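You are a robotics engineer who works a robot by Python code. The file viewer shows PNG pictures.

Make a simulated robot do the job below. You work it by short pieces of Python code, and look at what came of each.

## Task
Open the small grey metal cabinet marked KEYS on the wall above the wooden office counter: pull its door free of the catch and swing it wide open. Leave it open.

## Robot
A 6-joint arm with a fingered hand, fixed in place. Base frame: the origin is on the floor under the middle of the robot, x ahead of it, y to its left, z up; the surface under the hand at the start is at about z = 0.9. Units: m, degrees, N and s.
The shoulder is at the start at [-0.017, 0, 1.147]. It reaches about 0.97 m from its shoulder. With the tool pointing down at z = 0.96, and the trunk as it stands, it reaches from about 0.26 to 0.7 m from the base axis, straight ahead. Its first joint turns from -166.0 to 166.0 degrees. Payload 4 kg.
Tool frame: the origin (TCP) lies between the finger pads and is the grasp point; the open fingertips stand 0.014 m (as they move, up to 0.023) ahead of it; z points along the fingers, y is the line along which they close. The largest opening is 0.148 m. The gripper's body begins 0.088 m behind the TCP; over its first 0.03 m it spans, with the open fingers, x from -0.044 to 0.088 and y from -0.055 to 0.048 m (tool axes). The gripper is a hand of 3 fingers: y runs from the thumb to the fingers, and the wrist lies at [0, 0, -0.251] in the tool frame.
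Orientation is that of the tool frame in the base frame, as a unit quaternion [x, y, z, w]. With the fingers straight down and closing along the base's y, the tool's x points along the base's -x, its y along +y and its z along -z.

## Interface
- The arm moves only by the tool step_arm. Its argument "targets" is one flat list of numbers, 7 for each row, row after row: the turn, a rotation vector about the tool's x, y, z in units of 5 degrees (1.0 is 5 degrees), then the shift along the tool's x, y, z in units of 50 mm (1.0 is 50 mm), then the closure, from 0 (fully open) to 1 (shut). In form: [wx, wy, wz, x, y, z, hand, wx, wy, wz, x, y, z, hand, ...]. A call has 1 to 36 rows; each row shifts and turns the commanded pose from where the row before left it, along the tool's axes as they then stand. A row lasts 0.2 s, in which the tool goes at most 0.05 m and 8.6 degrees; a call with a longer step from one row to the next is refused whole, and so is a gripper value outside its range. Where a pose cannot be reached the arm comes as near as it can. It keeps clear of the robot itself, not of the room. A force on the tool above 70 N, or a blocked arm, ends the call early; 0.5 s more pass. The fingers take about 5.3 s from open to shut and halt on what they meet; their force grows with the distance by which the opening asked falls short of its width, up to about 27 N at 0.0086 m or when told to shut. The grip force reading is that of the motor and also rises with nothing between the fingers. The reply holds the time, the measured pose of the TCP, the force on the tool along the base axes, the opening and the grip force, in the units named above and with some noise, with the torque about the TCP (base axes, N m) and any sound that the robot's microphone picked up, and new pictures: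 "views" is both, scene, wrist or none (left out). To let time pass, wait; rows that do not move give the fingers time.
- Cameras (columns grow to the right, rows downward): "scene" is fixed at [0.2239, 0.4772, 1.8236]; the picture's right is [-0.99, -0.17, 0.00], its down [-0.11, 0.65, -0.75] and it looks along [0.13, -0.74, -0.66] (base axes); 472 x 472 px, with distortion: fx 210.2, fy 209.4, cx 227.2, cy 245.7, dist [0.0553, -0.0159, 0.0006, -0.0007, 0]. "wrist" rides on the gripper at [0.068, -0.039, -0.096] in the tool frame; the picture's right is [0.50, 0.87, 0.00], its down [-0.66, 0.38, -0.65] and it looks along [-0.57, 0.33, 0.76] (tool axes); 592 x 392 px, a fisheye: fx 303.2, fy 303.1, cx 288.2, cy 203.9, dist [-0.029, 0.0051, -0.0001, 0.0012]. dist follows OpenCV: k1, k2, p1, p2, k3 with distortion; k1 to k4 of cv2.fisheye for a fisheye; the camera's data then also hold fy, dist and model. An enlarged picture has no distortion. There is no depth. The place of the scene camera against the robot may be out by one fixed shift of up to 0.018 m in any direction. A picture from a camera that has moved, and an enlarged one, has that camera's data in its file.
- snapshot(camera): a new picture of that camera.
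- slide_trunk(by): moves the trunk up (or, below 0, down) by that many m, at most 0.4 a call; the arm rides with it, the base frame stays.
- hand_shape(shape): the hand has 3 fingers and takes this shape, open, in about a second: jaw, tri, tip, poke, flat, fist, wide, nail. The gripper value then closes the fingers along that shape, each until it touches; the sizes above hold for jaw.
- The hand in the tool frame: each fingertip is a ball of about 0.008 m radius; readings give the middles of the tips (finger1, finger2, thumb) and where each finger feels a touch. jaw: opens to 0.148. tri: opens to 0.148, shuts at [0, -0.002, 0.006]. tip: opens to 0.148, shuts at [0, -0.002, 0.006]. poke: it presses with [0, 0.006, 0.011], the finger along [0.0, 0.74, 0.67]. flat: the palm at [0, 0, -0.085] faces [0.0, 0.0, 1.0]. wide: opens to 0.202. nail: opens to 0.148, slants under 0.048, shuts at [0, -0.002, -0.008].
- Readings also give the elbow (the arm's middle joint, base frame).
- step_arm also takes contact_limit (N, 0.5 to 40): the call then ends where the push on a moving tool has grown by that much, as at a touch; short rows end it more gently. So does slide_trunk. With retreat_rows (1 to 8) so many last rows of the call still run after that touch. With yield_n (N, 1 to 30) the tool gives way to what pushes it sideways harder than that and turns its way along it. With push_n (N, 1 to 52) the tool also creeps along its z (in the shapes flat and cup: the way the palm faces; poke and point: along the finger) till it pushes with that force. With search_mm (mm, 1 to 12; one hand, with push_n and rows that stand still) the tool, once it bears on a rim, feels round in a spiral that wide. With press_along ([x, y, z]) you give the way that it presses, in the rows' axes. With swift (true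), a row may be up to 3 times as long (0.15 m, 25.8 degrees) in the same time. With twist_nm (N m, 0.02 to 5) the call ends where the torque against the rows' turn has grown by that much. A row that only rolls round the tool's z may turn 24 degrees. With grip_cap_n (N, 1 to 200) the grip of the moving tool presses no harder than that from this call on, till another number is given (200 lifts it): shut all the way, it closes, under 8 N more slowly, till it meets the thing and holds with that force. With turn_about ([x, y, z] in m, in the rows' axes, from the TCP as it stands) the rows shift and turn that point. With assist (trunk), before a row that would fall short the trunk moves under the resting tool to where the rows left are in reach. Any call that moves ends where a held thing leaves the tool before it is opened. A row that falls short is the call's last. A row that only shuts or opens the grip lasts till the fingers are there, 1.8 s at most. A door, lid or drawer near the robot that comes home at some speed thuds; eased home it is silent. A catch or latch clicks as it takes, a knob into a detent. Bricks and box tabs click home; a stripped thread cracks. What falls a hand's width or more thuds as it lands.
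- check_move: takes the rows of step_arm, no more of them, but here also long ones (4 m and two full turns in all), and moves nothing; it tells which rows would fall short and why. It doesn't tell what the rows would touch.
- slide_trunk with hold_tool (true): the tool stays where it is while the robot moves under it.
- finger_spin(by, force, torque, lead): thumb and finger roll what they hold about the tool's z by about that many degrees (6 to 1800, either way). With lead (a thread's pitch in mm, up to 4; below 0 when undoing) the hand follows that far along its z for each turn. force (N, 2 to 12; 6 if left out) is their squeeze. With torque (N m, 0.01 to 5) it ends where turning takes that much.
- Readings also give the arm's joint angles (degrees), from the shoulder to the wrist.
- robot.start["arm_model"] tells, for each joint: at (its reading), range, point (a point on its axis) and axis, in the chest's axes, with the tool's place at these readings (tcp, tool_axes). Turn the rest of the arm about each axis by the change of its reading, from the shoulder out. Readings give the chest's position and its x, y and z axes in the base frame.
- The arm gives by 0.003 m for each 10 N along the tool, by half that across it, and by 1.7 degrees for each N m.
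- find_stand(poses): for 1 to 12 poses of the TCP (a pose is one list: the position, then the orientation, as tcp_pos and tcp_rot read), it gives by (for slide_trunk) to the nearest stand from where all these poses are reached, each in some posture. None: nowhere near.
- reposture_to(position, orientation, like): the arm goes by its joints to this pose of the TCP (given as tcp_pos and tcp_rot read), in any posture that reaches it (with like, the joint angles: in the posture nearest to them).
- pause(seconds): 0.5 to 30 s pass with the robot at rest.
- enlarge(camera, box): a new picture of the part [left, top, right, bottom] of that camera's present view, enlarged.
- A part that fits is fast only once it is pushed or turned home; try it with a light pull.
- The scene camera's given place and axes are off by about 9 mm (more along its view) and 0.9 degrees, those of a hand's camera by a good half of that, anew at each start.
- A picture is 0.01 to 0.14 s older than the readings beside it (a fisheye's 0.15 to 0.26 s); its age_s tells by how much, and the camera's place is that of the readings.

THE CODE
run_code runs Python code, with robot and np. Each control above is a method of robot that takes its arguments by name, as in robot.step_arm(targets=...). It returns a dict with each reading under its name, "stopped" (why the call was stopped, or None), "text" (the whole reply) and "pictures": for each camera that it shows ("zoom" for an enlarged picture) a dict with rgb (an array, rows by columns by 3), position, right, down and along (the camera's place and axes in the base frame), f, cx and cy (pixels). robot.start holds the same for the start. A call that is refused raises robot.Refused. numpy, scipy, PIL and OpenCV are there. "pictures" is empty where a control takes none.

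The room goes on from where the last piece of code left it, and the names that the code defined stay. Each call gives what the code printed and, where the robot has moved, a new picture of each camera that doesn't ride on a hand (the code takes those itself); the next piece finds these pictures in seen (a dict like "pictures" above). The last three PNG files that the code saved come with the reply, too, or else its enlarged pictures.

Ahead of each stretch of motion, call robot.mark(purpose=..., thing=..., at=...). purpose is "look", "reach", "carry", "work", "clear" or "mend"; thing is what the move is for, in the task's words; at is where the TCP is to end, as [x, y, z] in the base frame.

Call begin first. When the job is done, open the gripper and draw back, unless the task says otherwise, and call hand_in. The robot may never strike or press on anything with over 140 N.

Request:
begin()

```text
The code runs in /workdir/runs/start0.
time: 0.0
tcp_pos: [0.0972, -0.3318, 1.4405]
tcp_rot: [0.0, 1.0, 0.0, 0.0]
wrist_force: [0.6, 0.2, 0.2]
wrist_torque: [0.01, -0.04, 0.0]
opening: 0.1477
grip_force: 0.1
shape: jaw
fingertips: [[0.0713, 0.0411, 0.0056], [-0.0706, 0.0407, 0.0057], [-0.0003, -0.0821, 0.0064]]
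joint angles: [80.7, 0.1, 0.0, 65.0, 6.6, 113.7, -168.0]
elbow: [0.0292, -0.0391, 1.5167]
trunk travel left (down, up): [-0.295, 0.022]
chest position: [-0.047, -0.0001, 1.1511]
chest axes: [[0.9943, 0.0, -0.1068], [0.0, 1.0, 0.0], [0.1068, 0.0, 0.9943]]
at 0 s; pictures: scene
```

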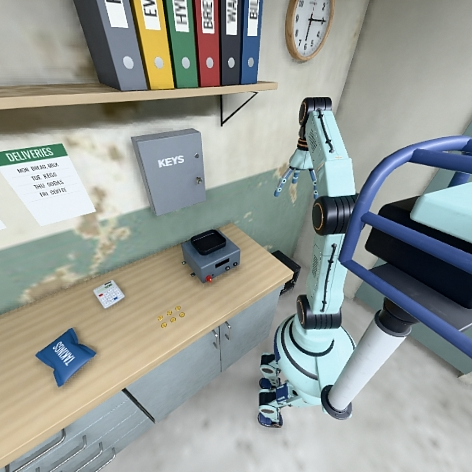

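```python
from PIL import Image
import json
s=robot.start
for k,v in s.items():
    if k not in('pictures','text'): print(k,v)
def info(p): return {k:v for k,v in p.items() if k!='rgb'}
z1=robot.enlarge(camera='scene',box=[120,115,225,220])['pictures']['zoom']
print(info(z1), z1['rgb'].shape)
Image.fromarray(z1['rgb']).save('z1.png')
w0=robot.snapshot(camera='wrist')['pictures']['wrist']
print(info(w0))
Image.fromarray(w0['rgb']).save('w0.png')
print(info(s['pictures']['scene']))
```

```text
stopped None
time 0.0
tcp_pos [0.0972, -0.3318, 1.4405]
tcp_rot [0.0, 1.0, 0.0, 0.0]
wrist_force [0.6, 0.2, 0.2]
wrist_torque [0.01, -0.04, 0.0]
opening 0.1477
grip_force 0.1
shape jaw
fingertips [[0.0713, 0.0411, 0.0056], [-0.0706, 0.0407, 0.0057], [-0.0003, -0.0821, 0.0064]]
joint angles [80.7, 0.1, 0.0, 65.0, 6.6, 113.7, -168.0]
elbow [0.0292, -0.0391, 1.5167]
trunk travel left (down, up) [-0.295, 0.022]
chest position [-0.047, -0.0001, 1.1511]
chest axes [[0.9943, 0.0, -0.1068], [0.0, 1.0, 0.0], [0.1068, 0.0, 0.9943]]
arm_model {'at': [80.68, 0.12, 0.0, 65.0, 6.61, 113.74, -167.96], 'range': [[-164.0, 164.0], [-84.0, 118.0], [0.0, 0.0], [2.0, 147.0], [-164.0, 164.0], [-115.0, 115.0], [-172.0, 172.0]], 'point': [[0.03, 0.0, -0.1675], [0.03, 0.0, 0.0], [0.03, -0.0002, 0.1123], [0.0363, -0.0383, 0.3743], [0.05, -0.1215, 0.4553], [0.0845, -0.3319, 0.5542], [0.092, -0.3319, 0.4846]], 'axis': [[0.0, 0.0, -1.0], [0.9868, 0.162, 0.0], [0.0, 0.0, 0.0], [0.9868, 0.162, 0.0], [0.147, -0.8952, 0.4207], [0.9724, 0.2087, 0.1044], [0.1068, 0.0, -0.9943]], 'slides': [False, False, False, False, False, False, False], 'tcp': [0.1113, -0.3319, 0.3049], 'tool_axes': [[-0.9943, -0.0001, -0.1068], [-0.0001, 1.0, 0.0], [0.1068, 0.0, -0.9943]]}
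{'position': array([0.2239, 0.4772, 1.8236]), 'right': array([-0.9855, -0.1696,  0.    ]), 'down': array([-0.1123,  0.6526, -0.7494]), 'along': array([ 0.1271, -0.7385, -0.6622]), 'f': 958.0, 'cx': 481.5, 'cy': 587.9, 'age_s': 0.125} (472, 472, 3)
{'position': array([ 0.028 , -0.3706,  1.5385]), 'right': array([-5.016e-01,  8.652e-01,  6.000e-04]), 'down': array([0.6546, 0.3789, 0.6542]), 'along': array([ 0.5657,  0.3285, -0.7563]), 'f': 303.2, 'cx': 288.2, 'cy': 203.9, 'fy': 303.1, 'dist': array([-0.029 ,  0.0051, -0.0001,  0.0012]), 'model': 'fisheye', 'age_s': 0.18}
{'position': array([0.2239, 0.4772, 1.8236]), 'right': array([-0.9855, -0.1696,  0.    ]), 'down': array([-0.1123,  0.6526, -0.7494]), 'along': array([ 0.1271, -0.7385, -0.6622]), 'f': 210.2, 'cx': 227.2, 'cy': 245.7, 'fy': 209.4, 'dist': array([ 0.0553, -0.0159,  0.0006, -0.0007,  0.    ]), 'model': 'radial', 'age_s': 0.125}
at 0 s; pictures: z1.png, w0.png
```

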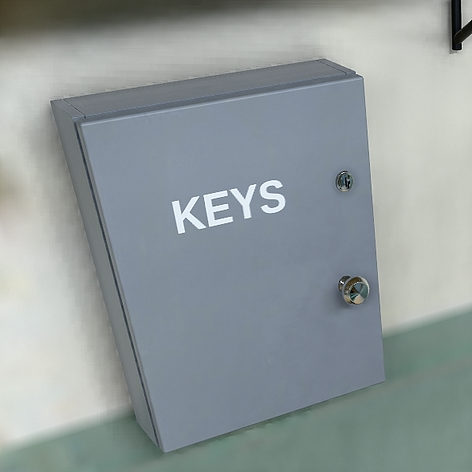

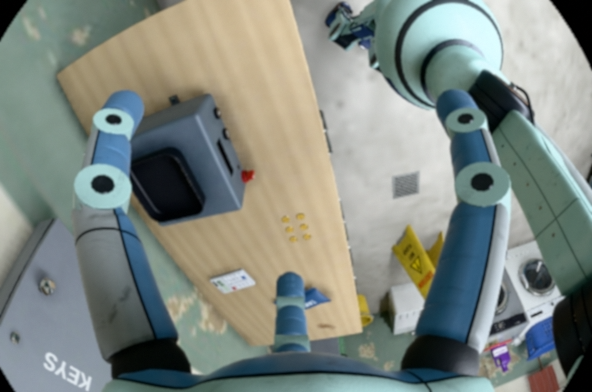

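```python
z2=robot.enlarge(camera='wrist',box=[0,200,160,392])['pictures']['zoom']
print(info(z2), z2['rgb'].shape)
Image.fromarray(z2['rgb']).save('z2.png')
z3=robot.enlarge(camera='scene',box=[160,120,239,199])['pictures']['zoom']
print(info(z3), z3['rgb'].shape)
Image.fromarray(z3['rgb']).save('z3.png')
z4=robot.enlarge(camera='scene',box=[60,30,360,330])['pictures']['zoom']
print(info(z4), z4['rgb'].shape)
Image.fromarray(z4['rgb']).resize((944,944),Image.LANCZOS).save('z4.png')
```

```text
{'position': array([ 0.028 , -0.3706,  1.5385]), 'right': array([-5.016e-01,  8.652e-01,  6.000e-04]), 'down': array([0.6546, 0.3789, 0.6542]), 'along': array([ 0.5657,  0.3285, -0.7563]), 'f': 273.6, 'cx': 586.4, 'cy': 5.2, 'age_s': 0.18} (592, 592, 3)
{'position': array([0.2239, 0.4772, 1.8236]), 'right': array([-0.9855, -0.1696,  0.    ]), 'down': array([-0.1123,  0.6526, -0.7494]), 'along': array([ 0.1271, -0.7385, -0.6622]), 'f': 1265.5, 'cx': 401.0, 'cy': 749.7, 'age_s': 0.125} (472, 472, 3)
{'position': array([0.2239, 0.4772, 1.8236]), 'right': array([-0.9855, -0.1696,  0.    ]), 'down': array([-0.1123,  0.6526, -0.7494]), 'along': array([ 0.1271, -0.7385, -0.6622]), 'f': 339.2, 'cx': 261.7, 'cy': 336.7, 'age_s': 0.125} (472, 472, 3)
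at 0 s; pictures: z2.png, z3.png, z4.png
```

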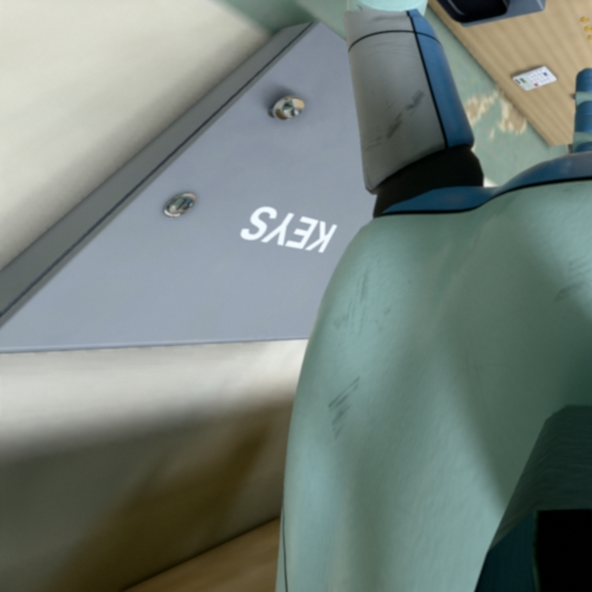

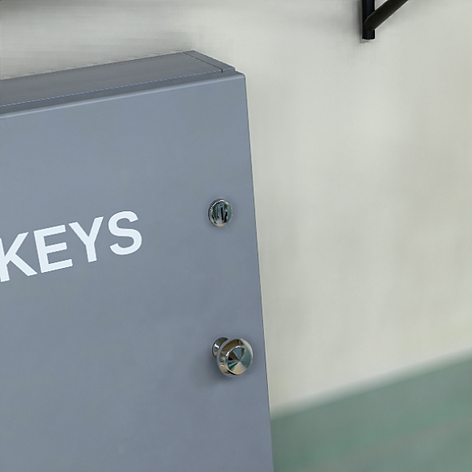

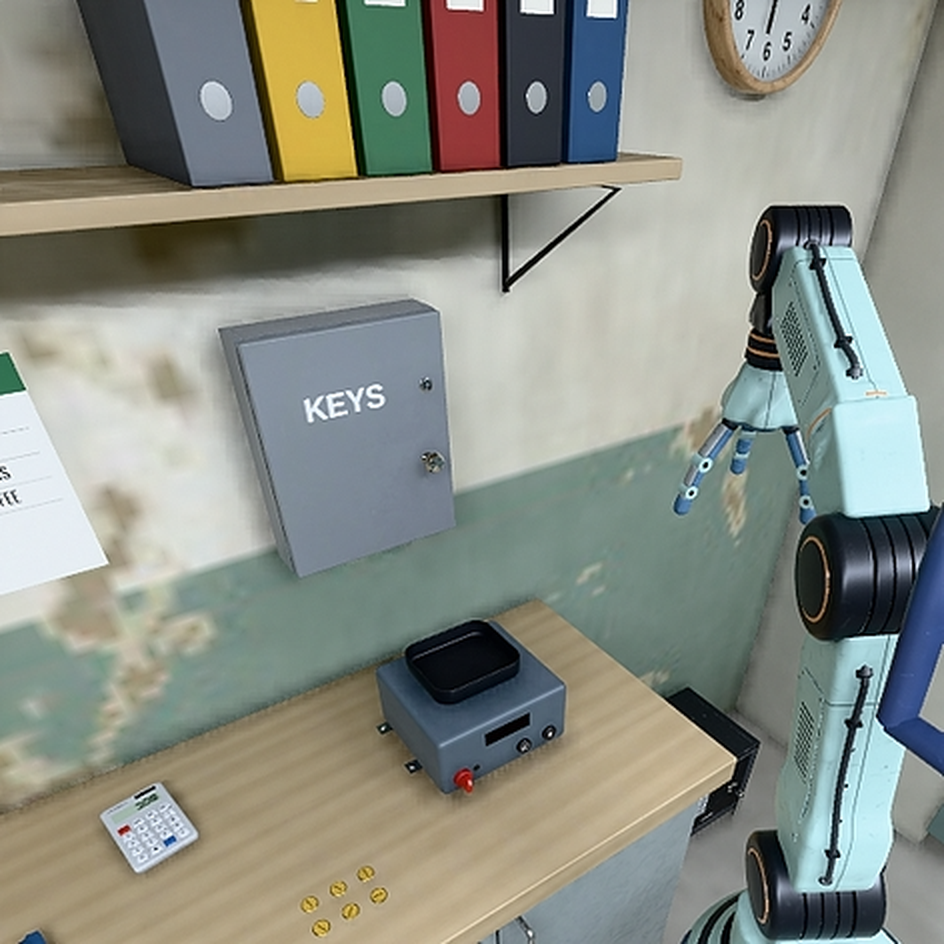

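```python
def ray(p,u,v):
    d=p['right']*(u-p['cx'])/p['f']+p['down']*(v-p['cy'])/p.get('fy',p['f'])+p['along']
    return np.array(p['position']),d/np.linalg.norm(d)
def tri(*rs):
    A=np.zeros((3,3));b=np.zeros(3)
    for o,d in rs:
        M=np.eye(3)-np.outer(d,d);A+=M;b+=M@o
    x=np.linalg.solve(A,b)
    return x,[round(float(np.linalg.norm(np.cross(x-o,d))),4) for o,d in rs]
np.set_printoptions(precision=4,suppress=True)
pts={'knob':((357,291),(289,107)),'lock':((345,181),(181,204)),'BR':((385,380),(320,22)),'Ktop':((174,202),(322,251)),'Kbot':((181,233),(335,224))}
for k,(a,b) in pts.items():
    print(k,tri(ray(z1,*a),ray(z2,*b)))
def onz(r,z):
    o,d=r; return o+d*(z-o[2])/d[2]
# counter edges
for uv in [(535,600),(737,762),(430,943),(0,815)]:
    print(uv,onz(ray(z4,uv[0]/2,uv[1]/2),0.9))
for uv in [(80,123),(363,77)]:
    print(uv,onz(ray(z1,*uv),1.5))
for uv in [(165,452),(385,380)]:
    print(uv,onz(ray(z1,*uv),1.2))
```

```text
knob (array([ 0.5486, -0.5518,  1.3416]), [0.0005, 0.0005])
lock (array([ 0.5578, -0.5727,  1.457 ]), [0.0023, 0.0023])
BR (array([ 0.5369, -0.5984,  1.2031]), [0.0019, 0.0019])
Ktop (array([ 0.6974, -0.4397,  1.4719]), [0.0026, 0.0026])
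Kbot (array([ 0.6978, -0.442 ,  1.4398]), [0.0023, 0.0023])
(535, 600) [ 0.4184 -0.8134  0.9   ]
(737, 762) [-0.0165 -0.3815  0.9   ]
(430, 943) [0.4338 0.0387 0.9   ]
(0, 815) [ 1.1987 -0.0547  0.9   ]
(80, 123) [ 0.8685 -0.5896  1.5   ]
(363, 77) [ 0.6046 -0.8361  1.5   ]
(165, 452) [ 0.7496 -0.3922  1.2   ]
(385, 380) [ 0.5369 -0.6001  1.2   ]
at 0 s; pictures: none, as the robot has not moved
```

```python
def onplane(r,p0,n):
    o,d=r; return o+d*((p0-o)@n)/(d@n)
for ang in (42,43,44,45,46):
    a=np.radians(ang);U=np.array([np.cos(a),np.sin(a),0]);N=np.array([-np.sin(a),np.cos(a),0])
    p0=np.array([0.5369,-0.5984,1.2031])
    print(ang)
    for k,uv in dict(TL=(80,123),TR=(363,77),BL=(165,452),BR=(385,380),lock=(345,181),knobbase=(346,285)).items():
        x=onplane(ray(z1,*uv),p0,N);print('  ',k,x,round((x-p0)@U,4))
    print('  knob',(np.array([0.5486,-0.5518,1.3416])-p0)@np.array([U,N]).T)
a=np.radians(44);U=np.array([np.cos(a),np.sin(a),0]);N=np.array([-np.sin(a),np.cos(a),0])
zk=robot.enlarge(camera='scene',box=[185,166,213,194])['pictures']['zoom']
Image.fromarray(zk['rgb']).save('zk.png');print(info(zk))
zw=robot.enlarge(camera='wrist',box=[27,267,67,307])['pictures']['zoom']
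Image.fromarray(zw['rgb']).save('zw.png');print(info(zw))
```

```text
42
   TL [ 0.7551 -0.4019  1.5569] 0.2936
   TR [ 0.536  -0.5993  1.5584] -0.0013
   BL [ 0.7553 -0.4017  1.1932] 0.2939
   BR [ 0.5365 -0.5988  1.2008] -0.0005
   lock [ 0.5594 -0.5781  1.4576] 0.0303
   knobbase [ 0.5676 -0.5708  1.3396] 0.0413
  knob [0.0399 0.0268]
43
   TL [ 0.7524 -0.3975  1.5583] 0.2946
   TR [ 0.536  -0.5993  1.5584] -0.0013
   BL [ 0.7526 -0.3972  1.1964] 0.295
   BR [ 0.5365 -0.5988  1.2008] -0.0005
   lock [ 0.5592 -0.5776  1.4578] 0.0305
   knobbase [ 0.5673 -0.57    1.34  ] 0.0416
  knob [0.0403 0.0261]
44
   TL [ 0.7497 -0.3929  1.5596] 0.2958
   TR [ 0.536  -0.5993  1.5584] -0.0013
   BL [ 0.7499 -0.3927  1.1997] 0.2961
   BR [ 0.5365 -0.5988  1.2008] -0.0005
   lock [ 0.559 -0.577  1.458] 0.0308
   knobbase [ 0.5671 -0.5692  1.3403] 0.042
  knob [0.0408 0.0254]
45
   TL [ 0.7469 -0.3884  1.561 ] 0.297
   TR [ 0.536  -0.5993  1.5583] -0.0013
   BL [ 0.7471 -0.3882  1.2029] 0.2973
   BR [ 0.5365 -0.5988  1.2008] -0.0006
   lock [ 0.5589 -0.5764  1.4582] 0.0311
   knobbase [ 0.5668 -0.5685  1.3407] 0.0423
  knob [0.0412 0.0247]
46
   TL [ 0.7441 -0.3838  1.5624] 0.2983
   TR [ 0.536  -0.5994  1.5583] -0.0013
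   BL [ 0.7444 -0.3836  1.2062] 0.2986
   BR [ 0.5365 -0.5988  1.2008] -0.0006
   lock [ 0.5587 -0.5758  1.4584] 0.0313
   knobbase [ 0.5666 -0.5677  1.3411] 0.0427
  knob [0.0416 0.024 ]
{'position': array([0.2239, 0.4772, 1.8236]), 'right': array([-0.9855, -0.1696,  0.    ]), 'down': array([-0.1123,  0.6526, -0.7494]), 'along': array([ 0.1271, -0.7385, -0.6622]), 'f': 3324.4, 'cx': 678.6, 'cy': 1272.4, 'age_s': 0.125}
{'position': array([ 0.028 , -0.3706,  1.5385]), 'right': array([-0.5016,  0.8652,  0.0006]), 'down': array([0.6546, 0.3789, 0.6542]), 'along': array([ 0.5657,  0.3285, -0.7563]), 'f': 1658.4, 'cx': 2139.6, 'cy': -347.3, 'age_s': 0.18}
at 0 s; pictures: zk.png, zw.png
```

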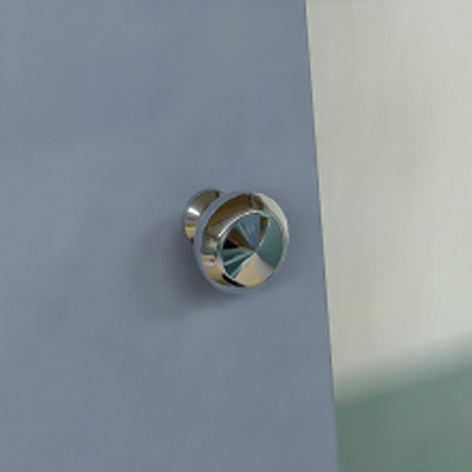

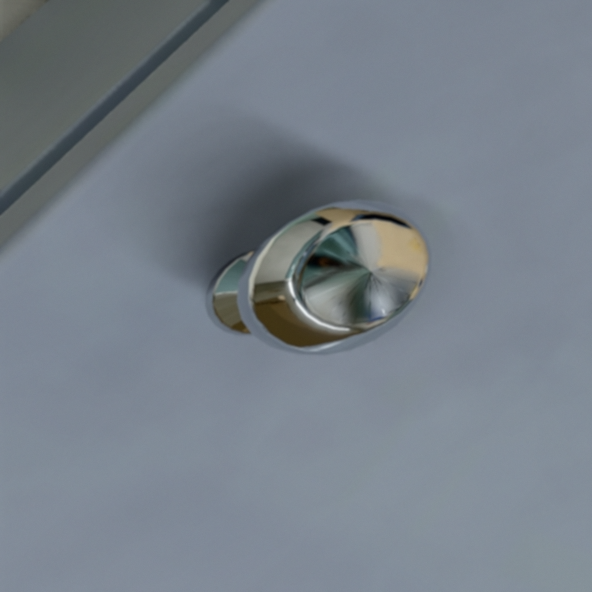

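```python
from scipy.spatial.transform import Rotation as Rot, Slerp
from scipy.optimize import least_squares
am=s['arm_model']
def fk(q,st=s,full=False):
    C=np.array(st['chest axes']).T; c=np.array(st['chest position'])
    R=np.eye(3);t=np.zeros(3);P=[]
    for i in range(7):
        ax=np.array(am['axis'][i]);p=np.array(am['point'][i])
        P.append(c+C@(R@p+t))
        if np.linalg.norm(ax)<.5: continue
        Ri=Rot.from_rotvec(ax/np.linalg.norm(ax)*np.radians(q[i]-am['at'][i])).as_matrix()
        t=t+R@(p-Ri@p);R=R@Ri
    pos=c+C@(R@np.array(am['tcp'])+t); Rt=Rot.from_matrix(C@R@np.array(am['tool_axes']).T).as_matrix()
    return (pos,Rt,P) if full else (pos,Rt)
idx=[0,1,3,4,5,6]
def ik(p,R,q0,st=s):
    def f(x):
        q=np.zeros(7);q[idx]=x;pp,RR=fk(q,st)
        return np.r_[(pp-p)*5,Rot.from_matrix(RR@R.T).as_rotvec()]
    lo=np.array(am['range'])[idx,0];hi=np.array(am['range'])[idx,1]
    r=least_squares(f,np.clip(np.array(q0,float)[idx],lo+.01,hi-.01),bounds=(lo,hi))
    q=np.zeros(7);q[idx]=r.x;return q,np.linalg.norm(r.fun)
q0=np.array(s['joint angles']);print(fk(q0))
Kf,e=tri(ray(zk,252,252),ray(zw,372,273));print('knob face',Kf,e)
print('knob base',tri(ray(zk,207,215),ray(zw,255,290)))
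Z=np.array([0,0,1.])
H=np.array([0.7498,-0.3928,1.341])
def Rz(d): return Rot.from_euler('z',d,degrees=True).as_matrix()
Rg=np.array([-Z,U,-N]).T
G=Kf-0.008*N
q=np.array([43,30,0,74,0,-19,-80.])
qpre,e=ik(Kf+0.07*N,Rg,q);print('pre',qpre,e)
for th in range(0,101,10):
    p=H+Rz(-th)@(G-H);R=Rz(-th)@Rg
    q,e=ik(p,R,q);print(th,p,q.round(0),round(e,4))
for th in (70,80,90):
    p=H+Rz(-th)@(G-H);R=Rz(-th)@Rg
    print(th,robot.find_stand(poses=[list(p)+list(Rot.from_matrix(R).as_quat())])['text'])
```

```text
(array([ 0.0961, -0.3321,  1.4425]), array([[-1.    , -0.0004,  0.    ],
       [-0.0004,  1.    , -0.0011],
       [-0.    , -0.0011, -1.    ]]))
knob face [ 0.5447 -0.5443  1.342 ] [0.0002, 0.0002]
knob base (array([ 0.5671, -0.5686,  1.3424]), [0.0004, 0.0004])
pre [ 44.7393  13.0651   0.     104.6258   2.6972 -31.977  -87.975 ] 5.5160809164416575e-14
0 [ 0.5503 -0.55    1.342 ] [ 45.  24.   0.  87.   3. -26. -88.] 0.0
10 [ 0.526 -0.513  1.342] [  39.   19.    0.   95.   34.  -32. -116.] 0.0
20 [ 0.5085 -0.4723  1.342 ] [  31.   16.    0.   99.   56.  -44. -133.] 0.0
30 [ 0.4984 -0.4292  1.342 ] [  23.   16.    0.   98.   71.  -57. -144.] 0.0
40 [ 0.4959 -0.385   1.342 ] [  16.   19.    0.   94.   82.  -72. -150.] 0.0
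50 [ 0.5011 -0.341   1.342 ] [  10.   24.    0.   84.   89.  -86. -155.] 0.0
60 [ 0.5139 -0.2986  1.342 ] [   6.   33.    0.   70.   94. -100. -161.] 0.0
70 [ 0.5338 -0.2591  1.342 ] [   3.   45.    0.   48.   94. -113. -171.] 0.0
80 [ 0.5603 -0.2236  1.342 ] [   1.   49.    0.   40.   93. -115. -172.] 0.1971
90 [ 0.5926 -0.1933  1.342 ] [  -2.   52.    0.   35.   91. -115. -172.] 0.4324
100 [ 0.6296 -0.169   1.342 ] [  -3.   56.    0.   29.   89. -115. -172.] 0.6711
70 by: None
80 by: None
90 by: None
at 0 s; pictures: scene
```

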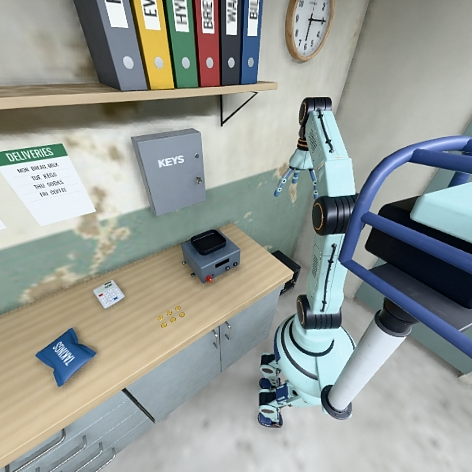

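```python
def pose(r): return np.array(r['tcp_pos']),Rot.from_quat(r['tcp_rot']).as_matrix()
def rows(p,R,path):
    out=[]
    for pp,RR,g in path:
        w=Rot.from_matrix(R.T@RR).as_rotvec(degrees=True)/5; d=R.T@(pp-p)/0.05
        out+= [*map(float,w),*map(float,d),float(g)]; p,R=pp,RR
    return out
def ease(n,a=0.2):
    t=(np.arange(n)+.5)/n; v=np.minimum(1,np.minimum(t,1-t)/a); return np.cumsum(v)/v.sum()
p0,R0=pose(s); Ppre=Kf+0.07*N
off=p0-fk(q0)[0]
path=[]
for t in ease(28):
    q=q0+(qpre-q0)*t; p,R,P=fk(q,full=True); p=p+off*(1-t)
    path.append((p,R,0.55*t)); print(round(t,2),p,'door dist',round((p-H)@N,3),'wrist',P[5],q.round(0)[[4,5,6]])
T=rows(p0,R0,path);A=np.array(T).reshape(-1,7)
print(np.linalg.norm(A[:,:3],axis=1).max()*5,np.linalg.norm(A[:,3:6],axis=1).max()*.05)
print(robot.check_move(targets=T)['text'])
# shelf
wall=H-0.085*N
print('bracket',onplane(ray(z4,505/2,290/2),wall,N),onplane(ray(z1,52,101),H,U))
```

```text
0.0 [ 0.0984 -0.3342  1.4393] door dist 0.495 wrist [ 0.0969 -0.3327  1.692 ] [   7.  113. -168.]
0.02 [ 0.102  -0.3412  1.4357] door dist 0.487 wrist [ 0.0996 -0.3352  1.6883] [   7.  111. -167.]
0.04 [ 0.1082 -0.3529  1.4299] door dist 0.474 wrist [ 0.104  -0.3392  1.6821] [   6.  108. -165.]
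0.06 [ 0.1172 -0.3687  1.422 ] door dist 0.457 wrist [ 0.1103 -0.3445  1.6733] [   6.  104. -163.]
0.1 [ 0.1295 -0.3885  1.4123] door dist 0.434 wrist [ 0.1187 -0.3508  1.6618] [   6.   99. -160.]
0.14 [ 0.1453 -0.4114  1.4013] door dist 0.407 wrist [ 0.1292 -0.3577  1.6474] [   6.   93. -157.]
0.19 [ 0.1623 -0.4334  1.391 ] door dist 0.379 wrist [ 0.1402 -0.3638  1.6325] [   6.   86. -153.]
0.23 [ 0.1802 -0.4538  1.3815] door dist 0.352 wrist [ 0.1514 -0.369   1.6173] [   6.   80. -149.]
0.28 [ 0.1988 -0.4726  1.373 ] door dist 0.325 wrist [ 0.1628 -0.3732  1.6018] [   6.   73. -146.]
0.32 [ 0.218  -0.4896  1.3653] door dist 0.3 wrist [ 0.1742 -0.3764  1.5861] [   5.   67. -142.]
0.37 [ 0.2378 -0.5048  1.3585] door dist 0.275 wrist [ 0.1857 -0.3787  1.5703] [   5.   60. -139.]
0.41 [ 0.2579 -0.518   1.3527] door dist 0.252 wrist [ 0.1972 -0.38    1.5543] [   5.   54. -135.]
0.46 [ 0.2783 -0.5292  1.3476] door dist 0.229 wrist [ 0.2086 -0.3803  1.5381] [   5.   47. -132.]
0.5 [ 0.2989 -0.5384  1.3434] door dist 0.209 wrist [ 0.2199 -0.3797  1.5219] [   5.   41. -128.]
0.54 [ 0.3195 -0.5454  1.34  ] door dist 0.189 wrist [ 0.231  -0.3781  1.5056] [   4.   34. -124.]
0.59 [ 0.3399 -0.5503  1.3374] door dist 0.171 wrist [ 0.2419 -0.3756  1.4892] [   4.   28. -121.]
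0.63 [ 0.3601 -0.5529  1.3355] door dist 0.156 wrist [ 0.2525 -0.3722  1.4729] [   4.   21. -117.]
0.68 [ 0.3798 -0.5534  1.3343] door dist 0.141 wrist [ 0.2627 -0.3679  1.4565] [   4.   15. -114.]
0.72 [ 0.399  -0.5516  1.3338] door dist 0.129 wrist [ 0.2725 -0.3627  1.4402] [   4.    8. -110.]
0.77 [ 0.4175 -0.5477  1.3338] door dist 0.119 wrist [ 0.2819 -0.3567  1.424 ] [   4.    2. -107.]
0.81 [ 0.435  -0.5417  1.3345] door dist 0.112 wrist [ 0.2908 -0.35    1.408 ] [   3.   -5. -103.]
0.86 [ 0.4516 -0.5335  1.3356] door dist 0.106 wrist [ 0.2991 -0.3424  1.392 ] [  3. -11. -99.]
0.9 [ 0.4667 -0.5235  1.3371] door dist 0.103 wrist [ 0.3067 -0.3343  1.3765] [  3. -17. -96.]
0.94 [ 0.4781 -0.5139  1.3387] door dist 0.102 wrist [ 0.3126 -0.3272  1.3639] [  3. -23. -93.]
0.96 [ 0.4863 -0.5056  1.34  ] door dist 0.102 wrist [ 0.3168 -0.3214  1.3543] [  3. -27. -91.]
0.98 [ 0.4919 -0.4993  1.3411] door dist 0.103 wrist [ 0.3197 -0.3171  1.3474] [  3. -30. -89.]
1.0 [ 0.495  -0.4953  1.3417] door dist 0.103 wrist [ 0.3213 -0.3145  1.3433] [  3. -31. -88.]
1.0 [ 0.4961 -0.4939  1.342 ] door dist 0.104 wrist [ 0.3219 -0.3136  1.342 ] [  3. -32. -88.]
5.2970334418391785 0.029988860926880467
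every row is in reach
fingertips at the last pose, as now bent (base frame): [[0.528, -0.47, 1.273], [0.528, -0.47, 1.415], [0.44, -0.555, 1.343]]
bracket [ 0.4716 -0.7796  1.5516] [ 0.8128 -0.4581  1.5589]
at 0 s; pictures: scene
```

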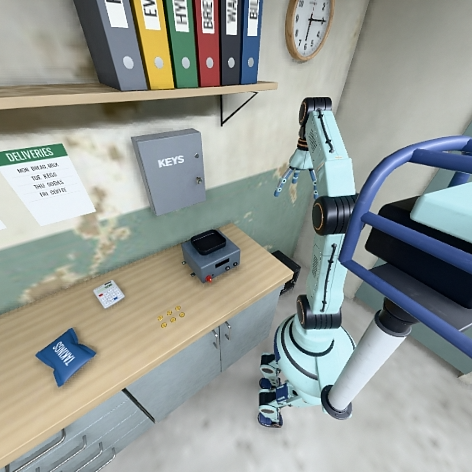

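```python
path=[];q=q0.copy()
for t in ease(24):
    qi=q0+(qpre-q0)*t; pt=p0+(Ppre-p0)*t
    def mk(x):
        qq=qi.copy();qq[[0,1,3]]=x;qq[5]=qi[[1,3,5]].sum()-x[1]-x[2];return qq
    x=least_squares(lambda x:fk(mk(x))[0]+off*(1-t)-pt,q[[0,1,3]],xtol=1e-12,gtol=1e-14).x;q=mk(x)
    path.append((pt,fk(q)[1],0.55*t))
T=rows(p0,R0,path);A=np.array(T).reshape(-1,7)
print(np.linalg.norm(A[:,:3],axis=1).max()*5,np.linalg.norm(A[:,3:6],axis=1).max()*.05,q)
c=robot.check_move(targets=T)['text'];print(c)
if c.startswith('every row is in reach'):
    robot.mark(purpose='reach',thing='knob of the KEYS cabinet door',at=Ppre.tolist())
    r=robot.step_arm(targets=T,views='none');print(r['text'])
    cp,cR=path[-1][:2]
    w1=robot.snapshot(camera='wrist')['pictures']['wrist'];Image.fromarray(w1['rgb']).resize((1184,784),Image.LANCZOS).save('w1.png');print(info(w1))
```

```text
6.139183225500564 0.02299483470304963 [ 44.7393  13.0651   0.     104.6258   2.6972 -31.977  -87.975 ]
every row is in reach
fingertips at the last pose, as now bent (base frame): [[0.529, -0.47, 1.273], [0.529, -0.47, 1.415], [0.44, -0.555, 1.343]]
time: 5.3
tcp_pos: [0.4952, -0.4936, 1.3439]
tcp_rot: [0.276, 0.65, -0.278, 0.651]
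wrist_force: [0.1, -0.4, 0.3]
wrist_torque: [-0.01, 0.0, -0.02]
opening: 0.0671
grip_force: 0.1
shape: jaw
fingertips: [[0.0356, 0.0209, 0.0057], [-0.036, 0.0214, 0.0063], [0.0004, -0.04, 0.0057]]
joint angles: [44.8, 12.9, 0.0, 104.5, 2.7, -31.8, -88.1]
elbow: [0.1071, -0.0841, 1.4945]
joints allow a turn about the tool's z of: [260.0, -80.0]
trunk travel left (down, up): [-0.295, 0.022]
chest position: [-0.047, -0.0, 1.1511]
chest axes: [[0.9943, 0.0, -0.1067], [0.0, 1.0, -0.0001], [0.1067, 0.0001, 0.9943]]
{'position': array([ 0.4017, -0.4523,  1.2754]), 'right': array([ 0.6236,  0.6006, -0.5004]), 'down': array([-0.1832,  0.7345,  0.6534]), 'along': array([ 0.76  , -0.3158,  0.5681]), 'f': 303.2, 'cx': 288.2, 'cy': 203.9, 'fy': 303.1, 'dist': array([-0.029 ,  0.0051, -0.0001,  0.0012]), 'model': 'fisheye', 'age_s': 0.173}
at 5 s; pictures: scene, w1.png
```

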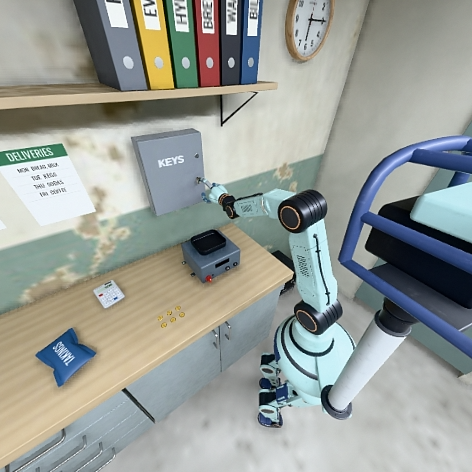

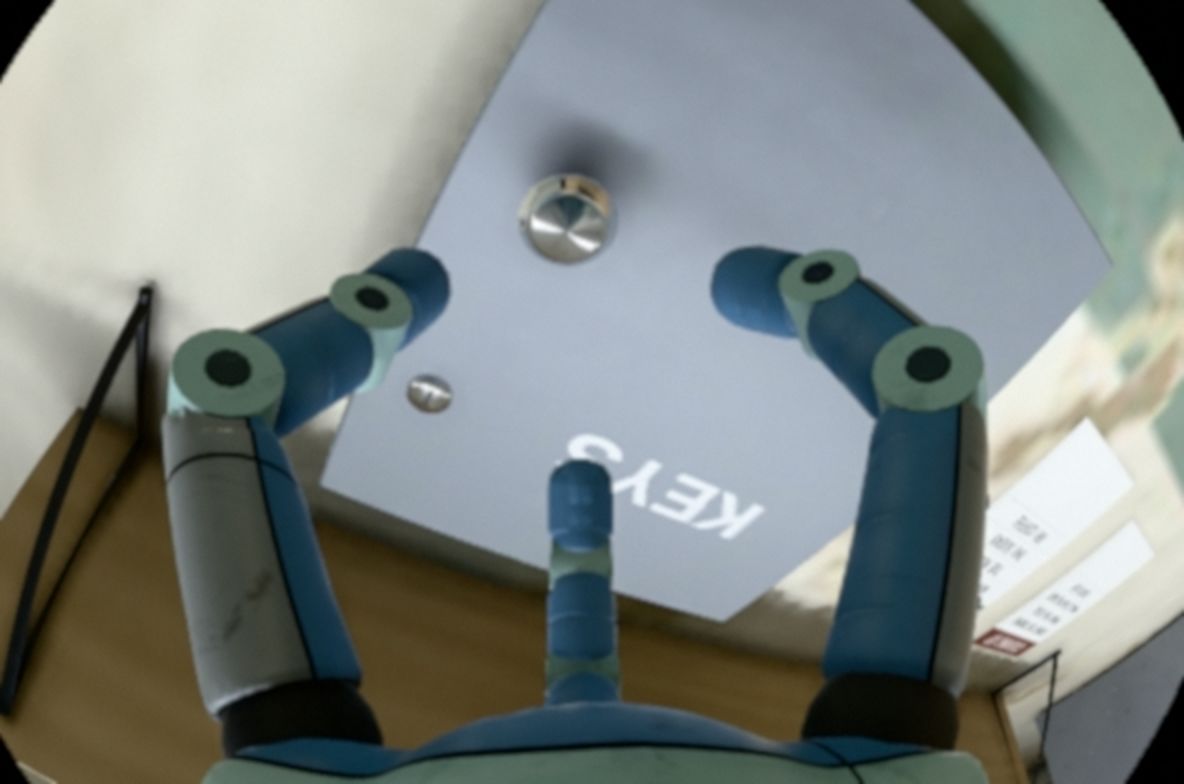

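```python
import cv2
def fray(p,u,v):
    K=np.array([[p['f'],0,p['cx']],[0,p['fy'],p['cy']],[0,0,1]])
    x,y=cv2.fisheye.undistortPoints(np.array([[[u,v]]],float),K,np.array(p['dist']))[0,0]
    d=p['right']*x+p['down']*y+p['along'];return np.array(p['position']),d/np.linalg.norm(d)
def proj(p,X):
    d=X-p['position'];x,y,z=d@p['right'],d@p['down'],d@p['along']
    if p.get('model')=='fisheye':
        rr=np.hypot(x,y);t=np.arctan2(rr,z);k=p['dist'];td=t*(1+k[0]*t**2+k[1]*t**4+k[2]*t**6+k[3]*t**8)
        return np.array([p['cx']+p['f']*td*x/rr,p['cy']+p['fy']*td*y/rr])
    return np.array([p['cx']+p['f']*x/z,p['cy']+p.get('fy',p['f'])*y/z])
print('pred knob',proj(w1,Kf)*2+.5)
pm,Rm=pose(r)
for t in r['fingertips']: print('tip',proj(w1,pm+Rm@np.array(t))*2+.5)
zw1=robot.enlarge(camera='wrist',box=[244,70,324,150])['pictures']['zoom'];Image.fromarray(zw1['rgb']).save('zw1.png');print(info(zw1),proj(zw1,Kf))
f2=lambda u,v:fray(w1,(u-.5)/2,(v-.5)/2)
print('knob',tri(ray(zk,252,252),ray(zw,372,273),f2(567,227)),tri(ray(zw,372,273),f2(567,227)))
print('TR',tri(ray(z1,363,77),f2(320,485)))
print('TL',tri(ray(z1,80,123),f2(724,621)))
print('BL',tri(ray(z1,165,452),f2(1113,266)))
print('lock',tri(ray(z1,345,181),ray(z2,181,204),f2(429,394)))
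```

```text
pred knob [579.0237 239.6586]
tip [755.2942 296.7966]
tip [576.1686 504.3306]
tip [397.5889 297.8551]
{'position': array([ 0.4017, -0.4523,  1.2754]), 'right': array([ 0.6236,  0.6006, -0.5004]), 'down': array([-0.1832,  0.7345,  0.6534]), 'along': array([ 0.76  , -0.3158,  0.5681]), 'f': 1974.8, 'cx': 326.3, 'cy': 947.4, 'age_s': 0.173} [333.4167 382.0695]
knob (array([ 0.5446, -0.5467,  1.3412]), [0.0008, 0.0024, 0.003]) (array([ 0.5426, -0.546 ,  1.3412]), [0.0026, 0.0026])
TR (array([ 0.5411, -0.6076,  1.5553]), [0.0028, 0.0028])
TL (array([ 0.7552, -0.4035,  1.5574]), [0.0011, 0.0011])
BL (array([ 0.7553, -0.4024,  1.2014]), [0.0073, 0.0073])
lock (array([ 0.5611, -0.5771,  1.4549]), [0.0033, 0.0037, 0.0028])
at 5 s; pictures: zw1.png
```

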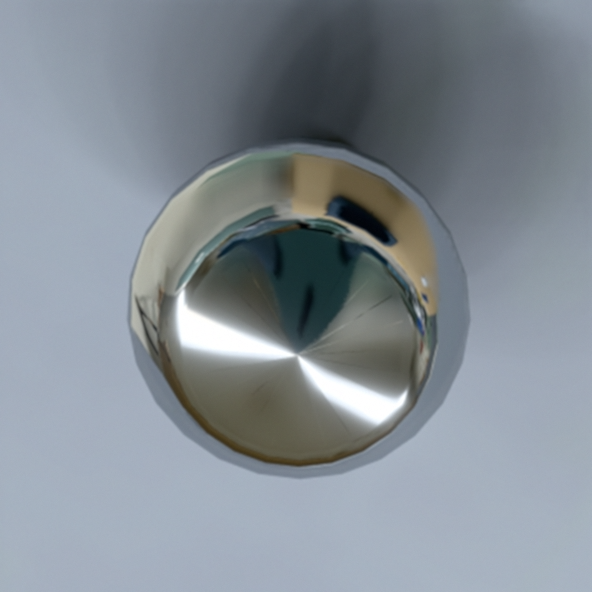

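```python
boxes={'thumb':(208,142,30),'f1':(376,145,30),'f2':(290,248,30),'TR':(160,242,14),'TL':(362,310,14),'BL':(556,133,14),'lock':(214,197,18),'brk':(73,146,14)}
ZZ={}
sheet=Image.new('RGB',(592*3,592));sheet2=Image.new('RGB',(592*2,592*2))
for i,(k,(u,v,h)) in enumerate(boxes.items()):
    ZZ[k]=robot.enlarge(camera='wrist',box=[u-h,v-h,u+h,v+h])['pictures']['zoom']
    im=ZZ[k]['rgb'].copy()
    if i<3:
        t=r['fingertips'][{'thumb':2,'f1':0,'f2':1}[k]];X=pm+Rm@np.array(t)
        d=X-ZZ[k]['position'];d/=np.linalg.norm(d);e1=np.cross(d,Z);e1/=np.linalg.norm(e1);e2=np.cross(d,e1)
        for a_ in np.linspace(0,6.28,40):
            cv2.circle(im,tuple(proj(ZZ[k],X+0.008*(e1*np.cos(a_)+e2*np.sin(a_))).round().astype(int).tolist()),2,(255,0,0),-1)
        print(k,proj(ZZ[k],X))
        sheet.paste(Image.fromarray(im),(592*i,0))
    elif i<7: sheet2.paste(Image.fromarray(im),(592*((i-3)%2),592*((i-3)//2)))
sheet.save('sh1.png');sheet2.save('sh2.png')
```

```text
thumb [235.735  357.8722]
f1 [291.2052 332.6796]
f2 [279.312  320.2586]
at 5 s; pictures: sh1.png, sh2.png
```

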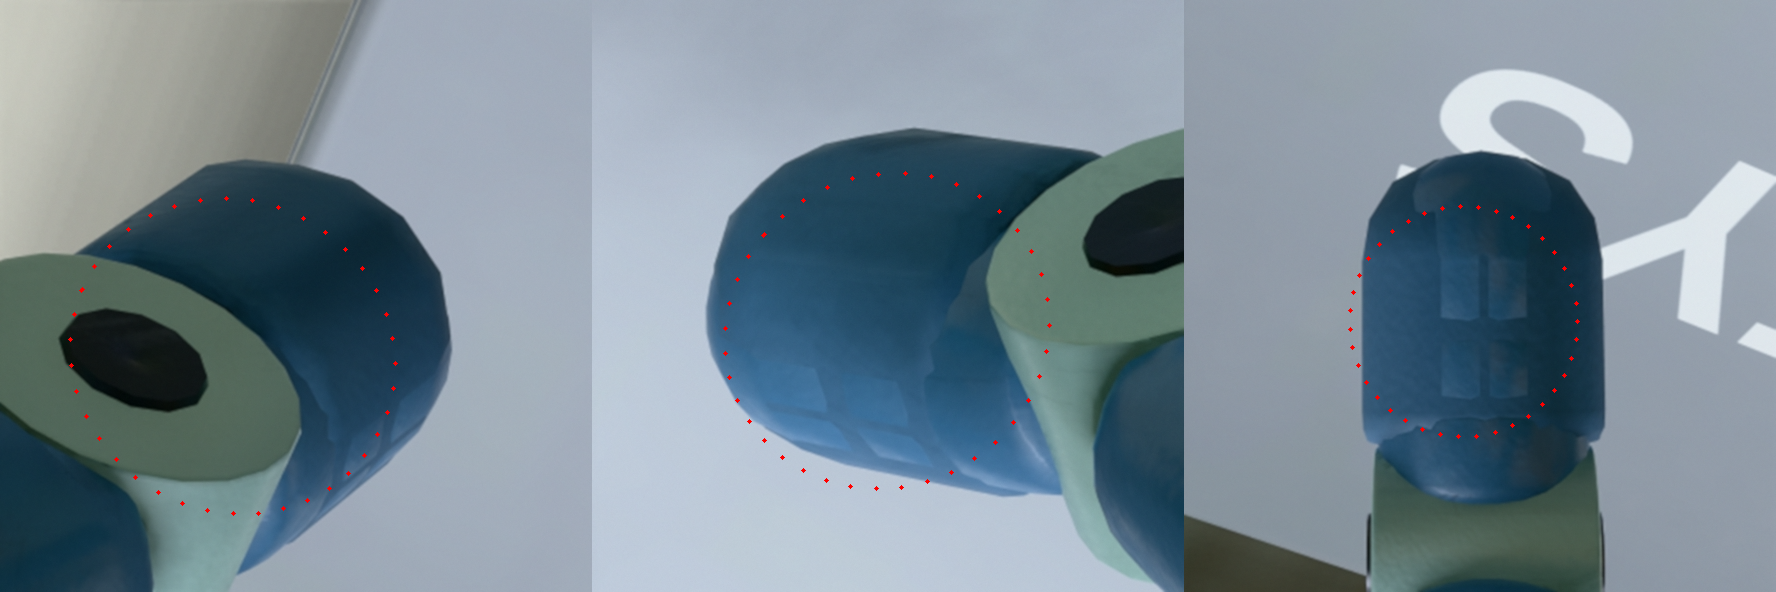

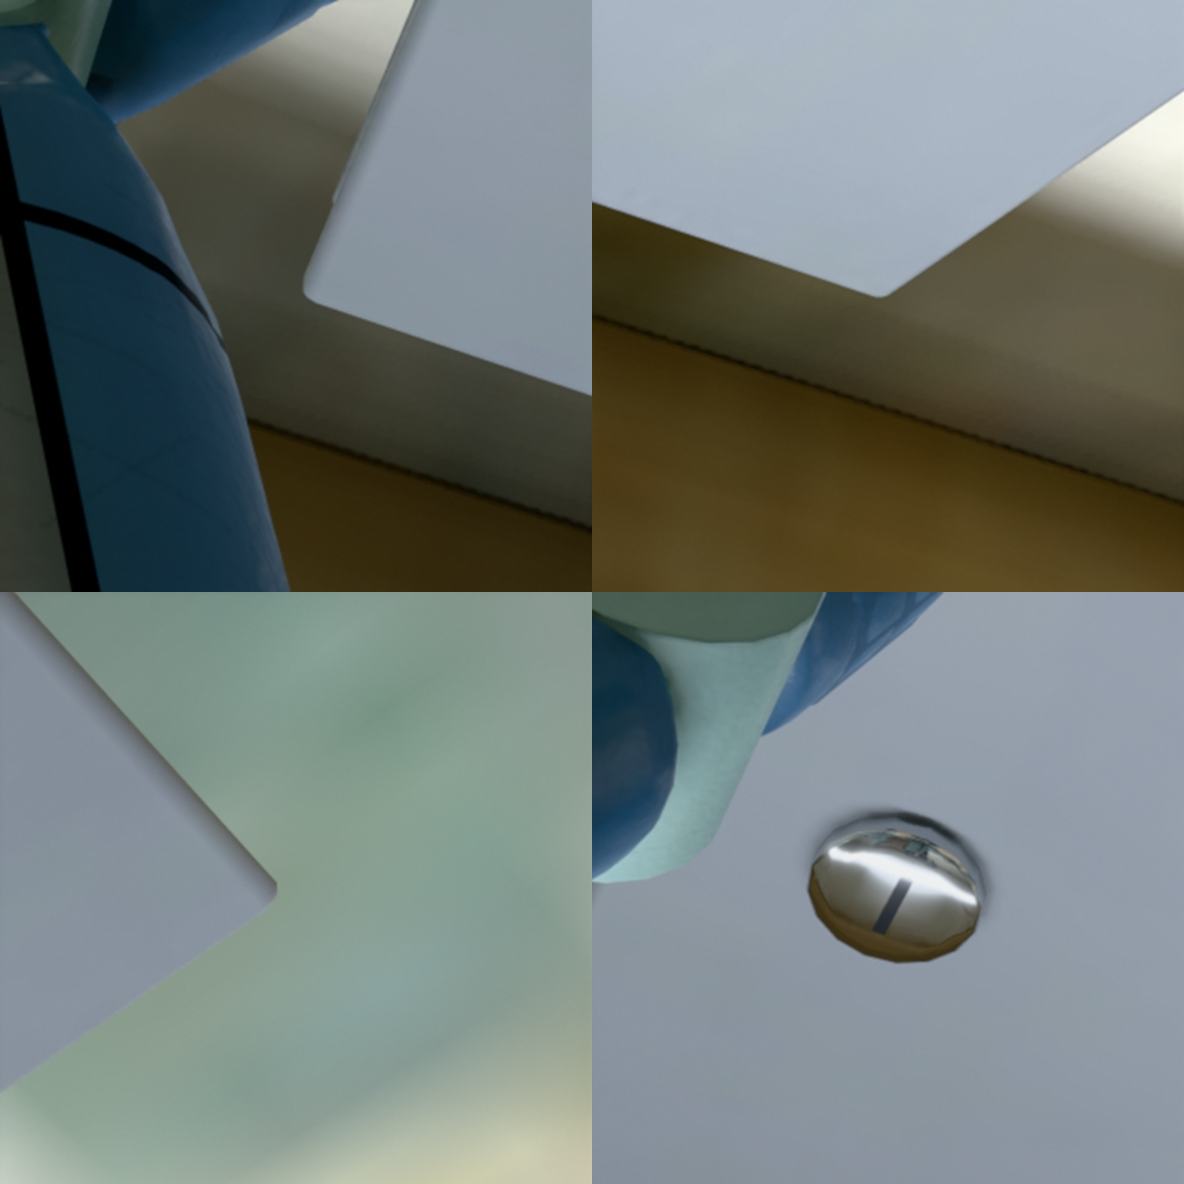

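```python
def corr(p,dx,dw):
    B=np.array([p['right'],p['down'],p['along']]).T
    B2=B@Rot.from_rotvec(dw).as_matrix();q=dict(p);q['position']=p['position']+B@dx
    q['right'],q['down'],q['along']=B2.T;return q
obs=[('s',z1,'TL',(80,123)),('s',z1,'TR',(364,77)),('s',z1,'BL',(165,453)),('s',z1,'BR',(385.5,380.5)),('s',zk,'knob',(252,252)),('s',z3,'lock',(221.5,212.5)),('s',z3,'TR',(245.5,74)),
('w',zw,'knob',(372,273)),('w',z2,'BR',(320,22)),('w',z2,'lock',(183,205)),('w',z2,'Kt',(322,251)),('s',z1,'Kt',(174,202)),
('w',zw1,'knob',(298,356)),('w',ZZ['TR'],'TR',(299,297)),('w',ZZ['TL'],'TL',(290,299)),('w',ZZ['BL'],'BL',(283,301)),('w',ZZ['lock'],'lock',(300,314))]
tipobs=[(ZZ['thumb'],2,(275,325)),(ZZ['f1'],0,(290,300)),(ZZ['f2'],1,(299,280))]
def model(x):
    a=x[3];U=np.array([np.cos(a),np.sin(a),0]);N=np.array([-np.sin(a),np.cos(a),0]);B=x[:3]
    return dict(BR=B,BL=B+x[4]*U,TR=B+x[5]*Z,TL=B+x[4]*U+x[5]*Z,knob=B+x[6]*U+x[7]*Z+x[8]*N,lock=B+x[9]*U+x[10]*Z+0.004*N,Kt=B+x[11]*U+x[12]*Z),U,N
def res(x):
    M,_,_=model(x);o=[]
    for c,p,k,uv in obs:
        pc=corr(p,*( (x[13:16],x[16:19]) if c=='s' else (x[19:22],x[22:25])))
        oo,d=ray(pc,*uv);v=M[k]-oo;L=np.linalg.norm(v);o+=list(np.cross(v/L,d)/(0.001 if c=='s' else 0.003))
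    for p,i,uv in tipobs:
        oo,d=ray(corr(p,x[19:22],x[22:25]),*uv);v=pm+Rm@np.array(r['fingertips'][i])-oo;o+=list(np.cross(v,d)/0.0015)
    o+=list(x[13:16]/0.008)+list(x[16:19]/0.012)+list(x[19:22]/0.004)+list(x[22:25]/0.007)
    return np.array(o)
x0=np.r_[0.5369,-0.5984,1.2,np.radians(44),.296,.36,.04,.14,.033,.03,.258,.22,.27,np.zeros(12)]
fit=least_squares(res,x0,x_scale=0.01);X=fit.x;sd=np.sqrt(np.diag(np.linalg.inv(fit.jac.T@fit.jac)))
print(X,sd,np.degrees(X[3]),fit.cost,np.abs(fit.fun).max())
M,U,N=model(X);print(M)
print('knob in tool',Rm.T@(M['knob']-pm))
pc=corr(zw1,X[19:22],X[22:25]);o,d1=ray(pc,128,315);o,d2=ray(pc,469,310)
print('dia',np.linalg.norm(d1-d2)*np.linalg.norm(M['knob']-0.008*N-o))
for dd in (0.004,0.006,0.008,0.01,0.012): print(dd,proj(pc,M['knob']-dd*N))
```

```text
[ 0.5409 -0.6088  1.206   0.7807  0.298   0.3573  0.0456  0.1406  0.0326
  0.0348  0.2572  0.2274  0.272  -0.0029 -0.0029  0.0092  0.0073 -0.0006
 -0.0012 -0.0004  0.0024 -0.0083 -0.0029 -0.0043  0.0077] [0.0013 0.0018 0.002  0.0055 0.002  0.0024 0.0011 0.0014 0.0016 0.001
 0.0019 0.0018 0.002  0.0062 0.0061 0.0066 0.0049 0.0047 0.0043 0.001
 0.001  0.0014 0.0041 0.0044 0.0023] 44.7297199453782 8.390010426524771 2.07509512628445
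{'BR': array([ 0.5409, -0.6088,  1.206 ]), 'BL': array([ 0.7527, -0.399 ,  1.206 ]), 'TR': array([ 0.5409, -0.6088,  1.5633]), 'TL': array([ 0.7527, -0.399 ,  1.5633]), 'knob': array([ 0.5504, -0.5534,  1.3465]), 'lock': array([ 0.5629, -0.5814,  1.4632]), 'Kt': array([ 0.7025, -0.4487,  1.478 ])}
knob in tool [-0.0024 -0.0017  0.0814]
dia 0.03429461498240651
0.004 [297.7145 338.8735]
0.006 [298.1404 330.5032]
0.008 [298.5599 322.2599]
0.01 [298.973  314.1407]
0.012 [299.38  306.143]
at 5 s; pictures: none, as the robot has not moved
```

```python
keep=tipobs;tipobs=[]
fit2=least_squares(res,x0,x_scale=0.01);X2=fit2.x;sd=np.sqrt(np.diag(np.linalg.inv(fit2.jac.T@fit2.jac)))
print(X2,sd,np.degrees(X2[3]),fit2.cost);M2,_,_=model(X2);print(M2['knob'],Rm.T@(M2['knob']-pm))
tipobs=keep; r1=r
```

```text
[ 0.5433 -0.6078  1.2023  0.7833  0.2994  0.3593  0.0458  0.1417  0.0329
  0.035   0.259   0.2285  0.2739 -0.0025 -0.001   0.0049  0.0056 -0.0019
 -0.0034  0.0024  0.0019 -0.0098 -0.002  -0.0014  0.0084] [0.0026 0.0041 0.004  0.0056 0.0024 0.0029 0.0011 0.0016 0.0016 0.001
 0.0023 0.0021 0.0025 0.0063 0.0062 0.0071 0.005  0.0049 0.0045 0.003
 0.0037 0.0019 0.0042 0.0046 0.0024] 44.88072981776701 6.0912927649209845
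[ 0.5525 -0.5522  1.344 ] [0.0001 0.0007 0.0819]
at 5 s; pictures: none, as the robot has not moved
```

```python
Kf=0.7*M['knob']+0.3*M2['knob']
Rg=np.array([-Z,U,-N]).T
G=Kf-0.010*N
pm,Rm=pose(r)
robot.mark(purpose='reach',thing='knob of the KEYS cabinet door',at=G.tolist())
Pm=G+0.02*N
sl=Slerp([0,1],Rot.from_matrix([Rm,Rg]))
path=[(pm+(Pm-pm)*t,sl(min(t,1)).as_matrix(),0.55+0.07*t) for t in ease(6,0.3)]
r=robot.step_arm(targets=rows(pm,Rm,path),views='none')
if not r['stopped']:
    r=robot.step_arm(targets=rows(Pm,Rg,[(Pm+(G-Pm)*t,Rg,0.62+0.04*t) for t in (.25,.5,.75,1)]),contact_limit=5,views='none')
print(r['text'])
zw2=robot.enlarge(camera='wrist',box=[200,80,380,260])['pictures']['zoom'];Image.fromarray(zw2['rgb']).save('zw2.png')
print(proj(corr(zw2,X[19:22],X[22:25]),M['knob']))
pm,Rm=pose(r);print(Rm.T@(Kf-pm))
zs=robot.enlarge(camera='scene',box=[180,160,230,210])['pictures']['zoom'];Image.fromarray(zs['rgb']).save('zs.png')
```

```text
time: 8.2
tcp_pos: [0.5577, -0.5594, 1.346]
tcp_rot: [0.272, 0.655, -0.268, 0.652]
wrist_force: [0.1, -0.4, -0.4]
wrist_torque: [-0.01, -0.03, 0.02]
opening: 0.0521
grip_force: 0.0
shape: jaw
fingertips: [[0.029, 0.0168, 0.0064], [-0.0283, 0.0174, 0.0051], [-0.0009, -0.0327, 0.006]]
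joint angles: [45.7, 25.8, 0.0, 83.8, -1.2, -23.5, -84.4]
elbow: [0.1545, -0.1407, 1.4511]
joints allow a turn about the tool's z of: [250.0, -90.0]
trunk travel left (down, up): [-0.295, 0.022]
chest position: [-0.047, -0.0001, 1.1511]
chest axes: [[0.9943, 0.0, -0.1068], [0.0, 1.0, 0.0], [0.1068, 0.0, 0.9943]]
[281.4239 426.1153]
[ 0.0003 -0.0002 -0.0092]
at 8 s; pictures: scene, zw2.png, zs.png
```

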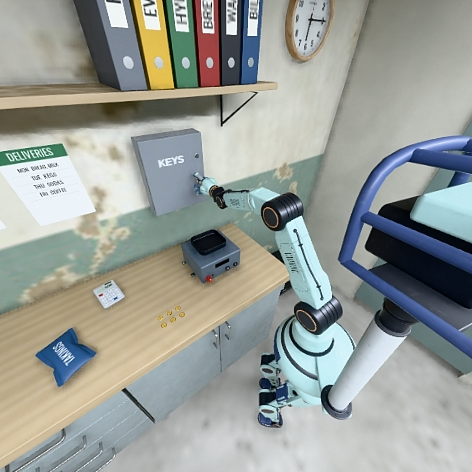

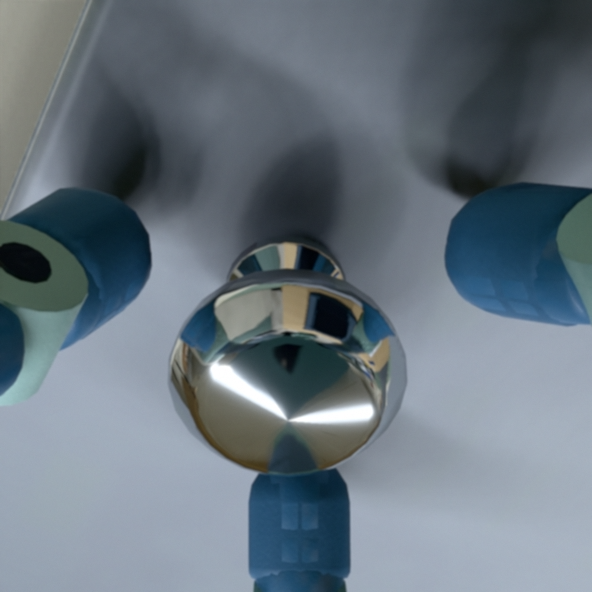

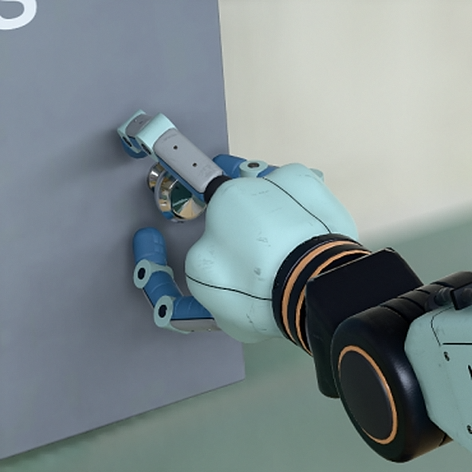

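```python
robot.mark(purpose='reach',thing='knob of the KEYS cabinet door',at=G.tolist())
r=robot.step_arm(targets=[0,0,0,0,0,0,1.0],views='none');print(r['text'])
zw3=robot.enlarge(camera='wrist',box=[200,80,380,260])['pictures']['zoom'];Image.fromarray(zw3['rgb']).save('zw3.png')
```

```text
time: 10.6
tcp_pos: [0.557, -0.5625, 1.3448]
tcp_rot: [0.274, 0.654, -0.272, 0.65]
wrist_force: [1.8, -3.6, 1.0]
mean force: [0.79, -0.87, -0.02]
wrist_torque: [0.0, 0.05, -0.26]
opening: 0.0269
grip_force: 26.5
shape: jaw
fingertips: [[0.0093, 0.007, 0.0033], [-0.0096, 0.0055, 0.0017], [0.0005, -0.017, 0.0015]]
touch: [[0.0127, 0.0067, -0.0011], [-0.0111, 0.0073, -0.0033], [0.0007, -0.0184, 0.0]]
joint angles: [45.6, 25.9, 0.0, 83.5, 0.1, -23.3, -85.6]
elbow: [0.1527, -0.1412, 1.4484]
joints allow a turn about the tool's z of: [250.0, -90.0]
trunk travel left (down, up): [-0.295, 0.022]
chest position: [-0.0466, -0.0005, 1.1511]
chest axes: [[0.9943, 0.0, -0.1071], [0.0, 1.0, 0.0004], [0.1071, -0.0004, 0.9942]]
at 11 s; pictures: scene, zw3.png
```

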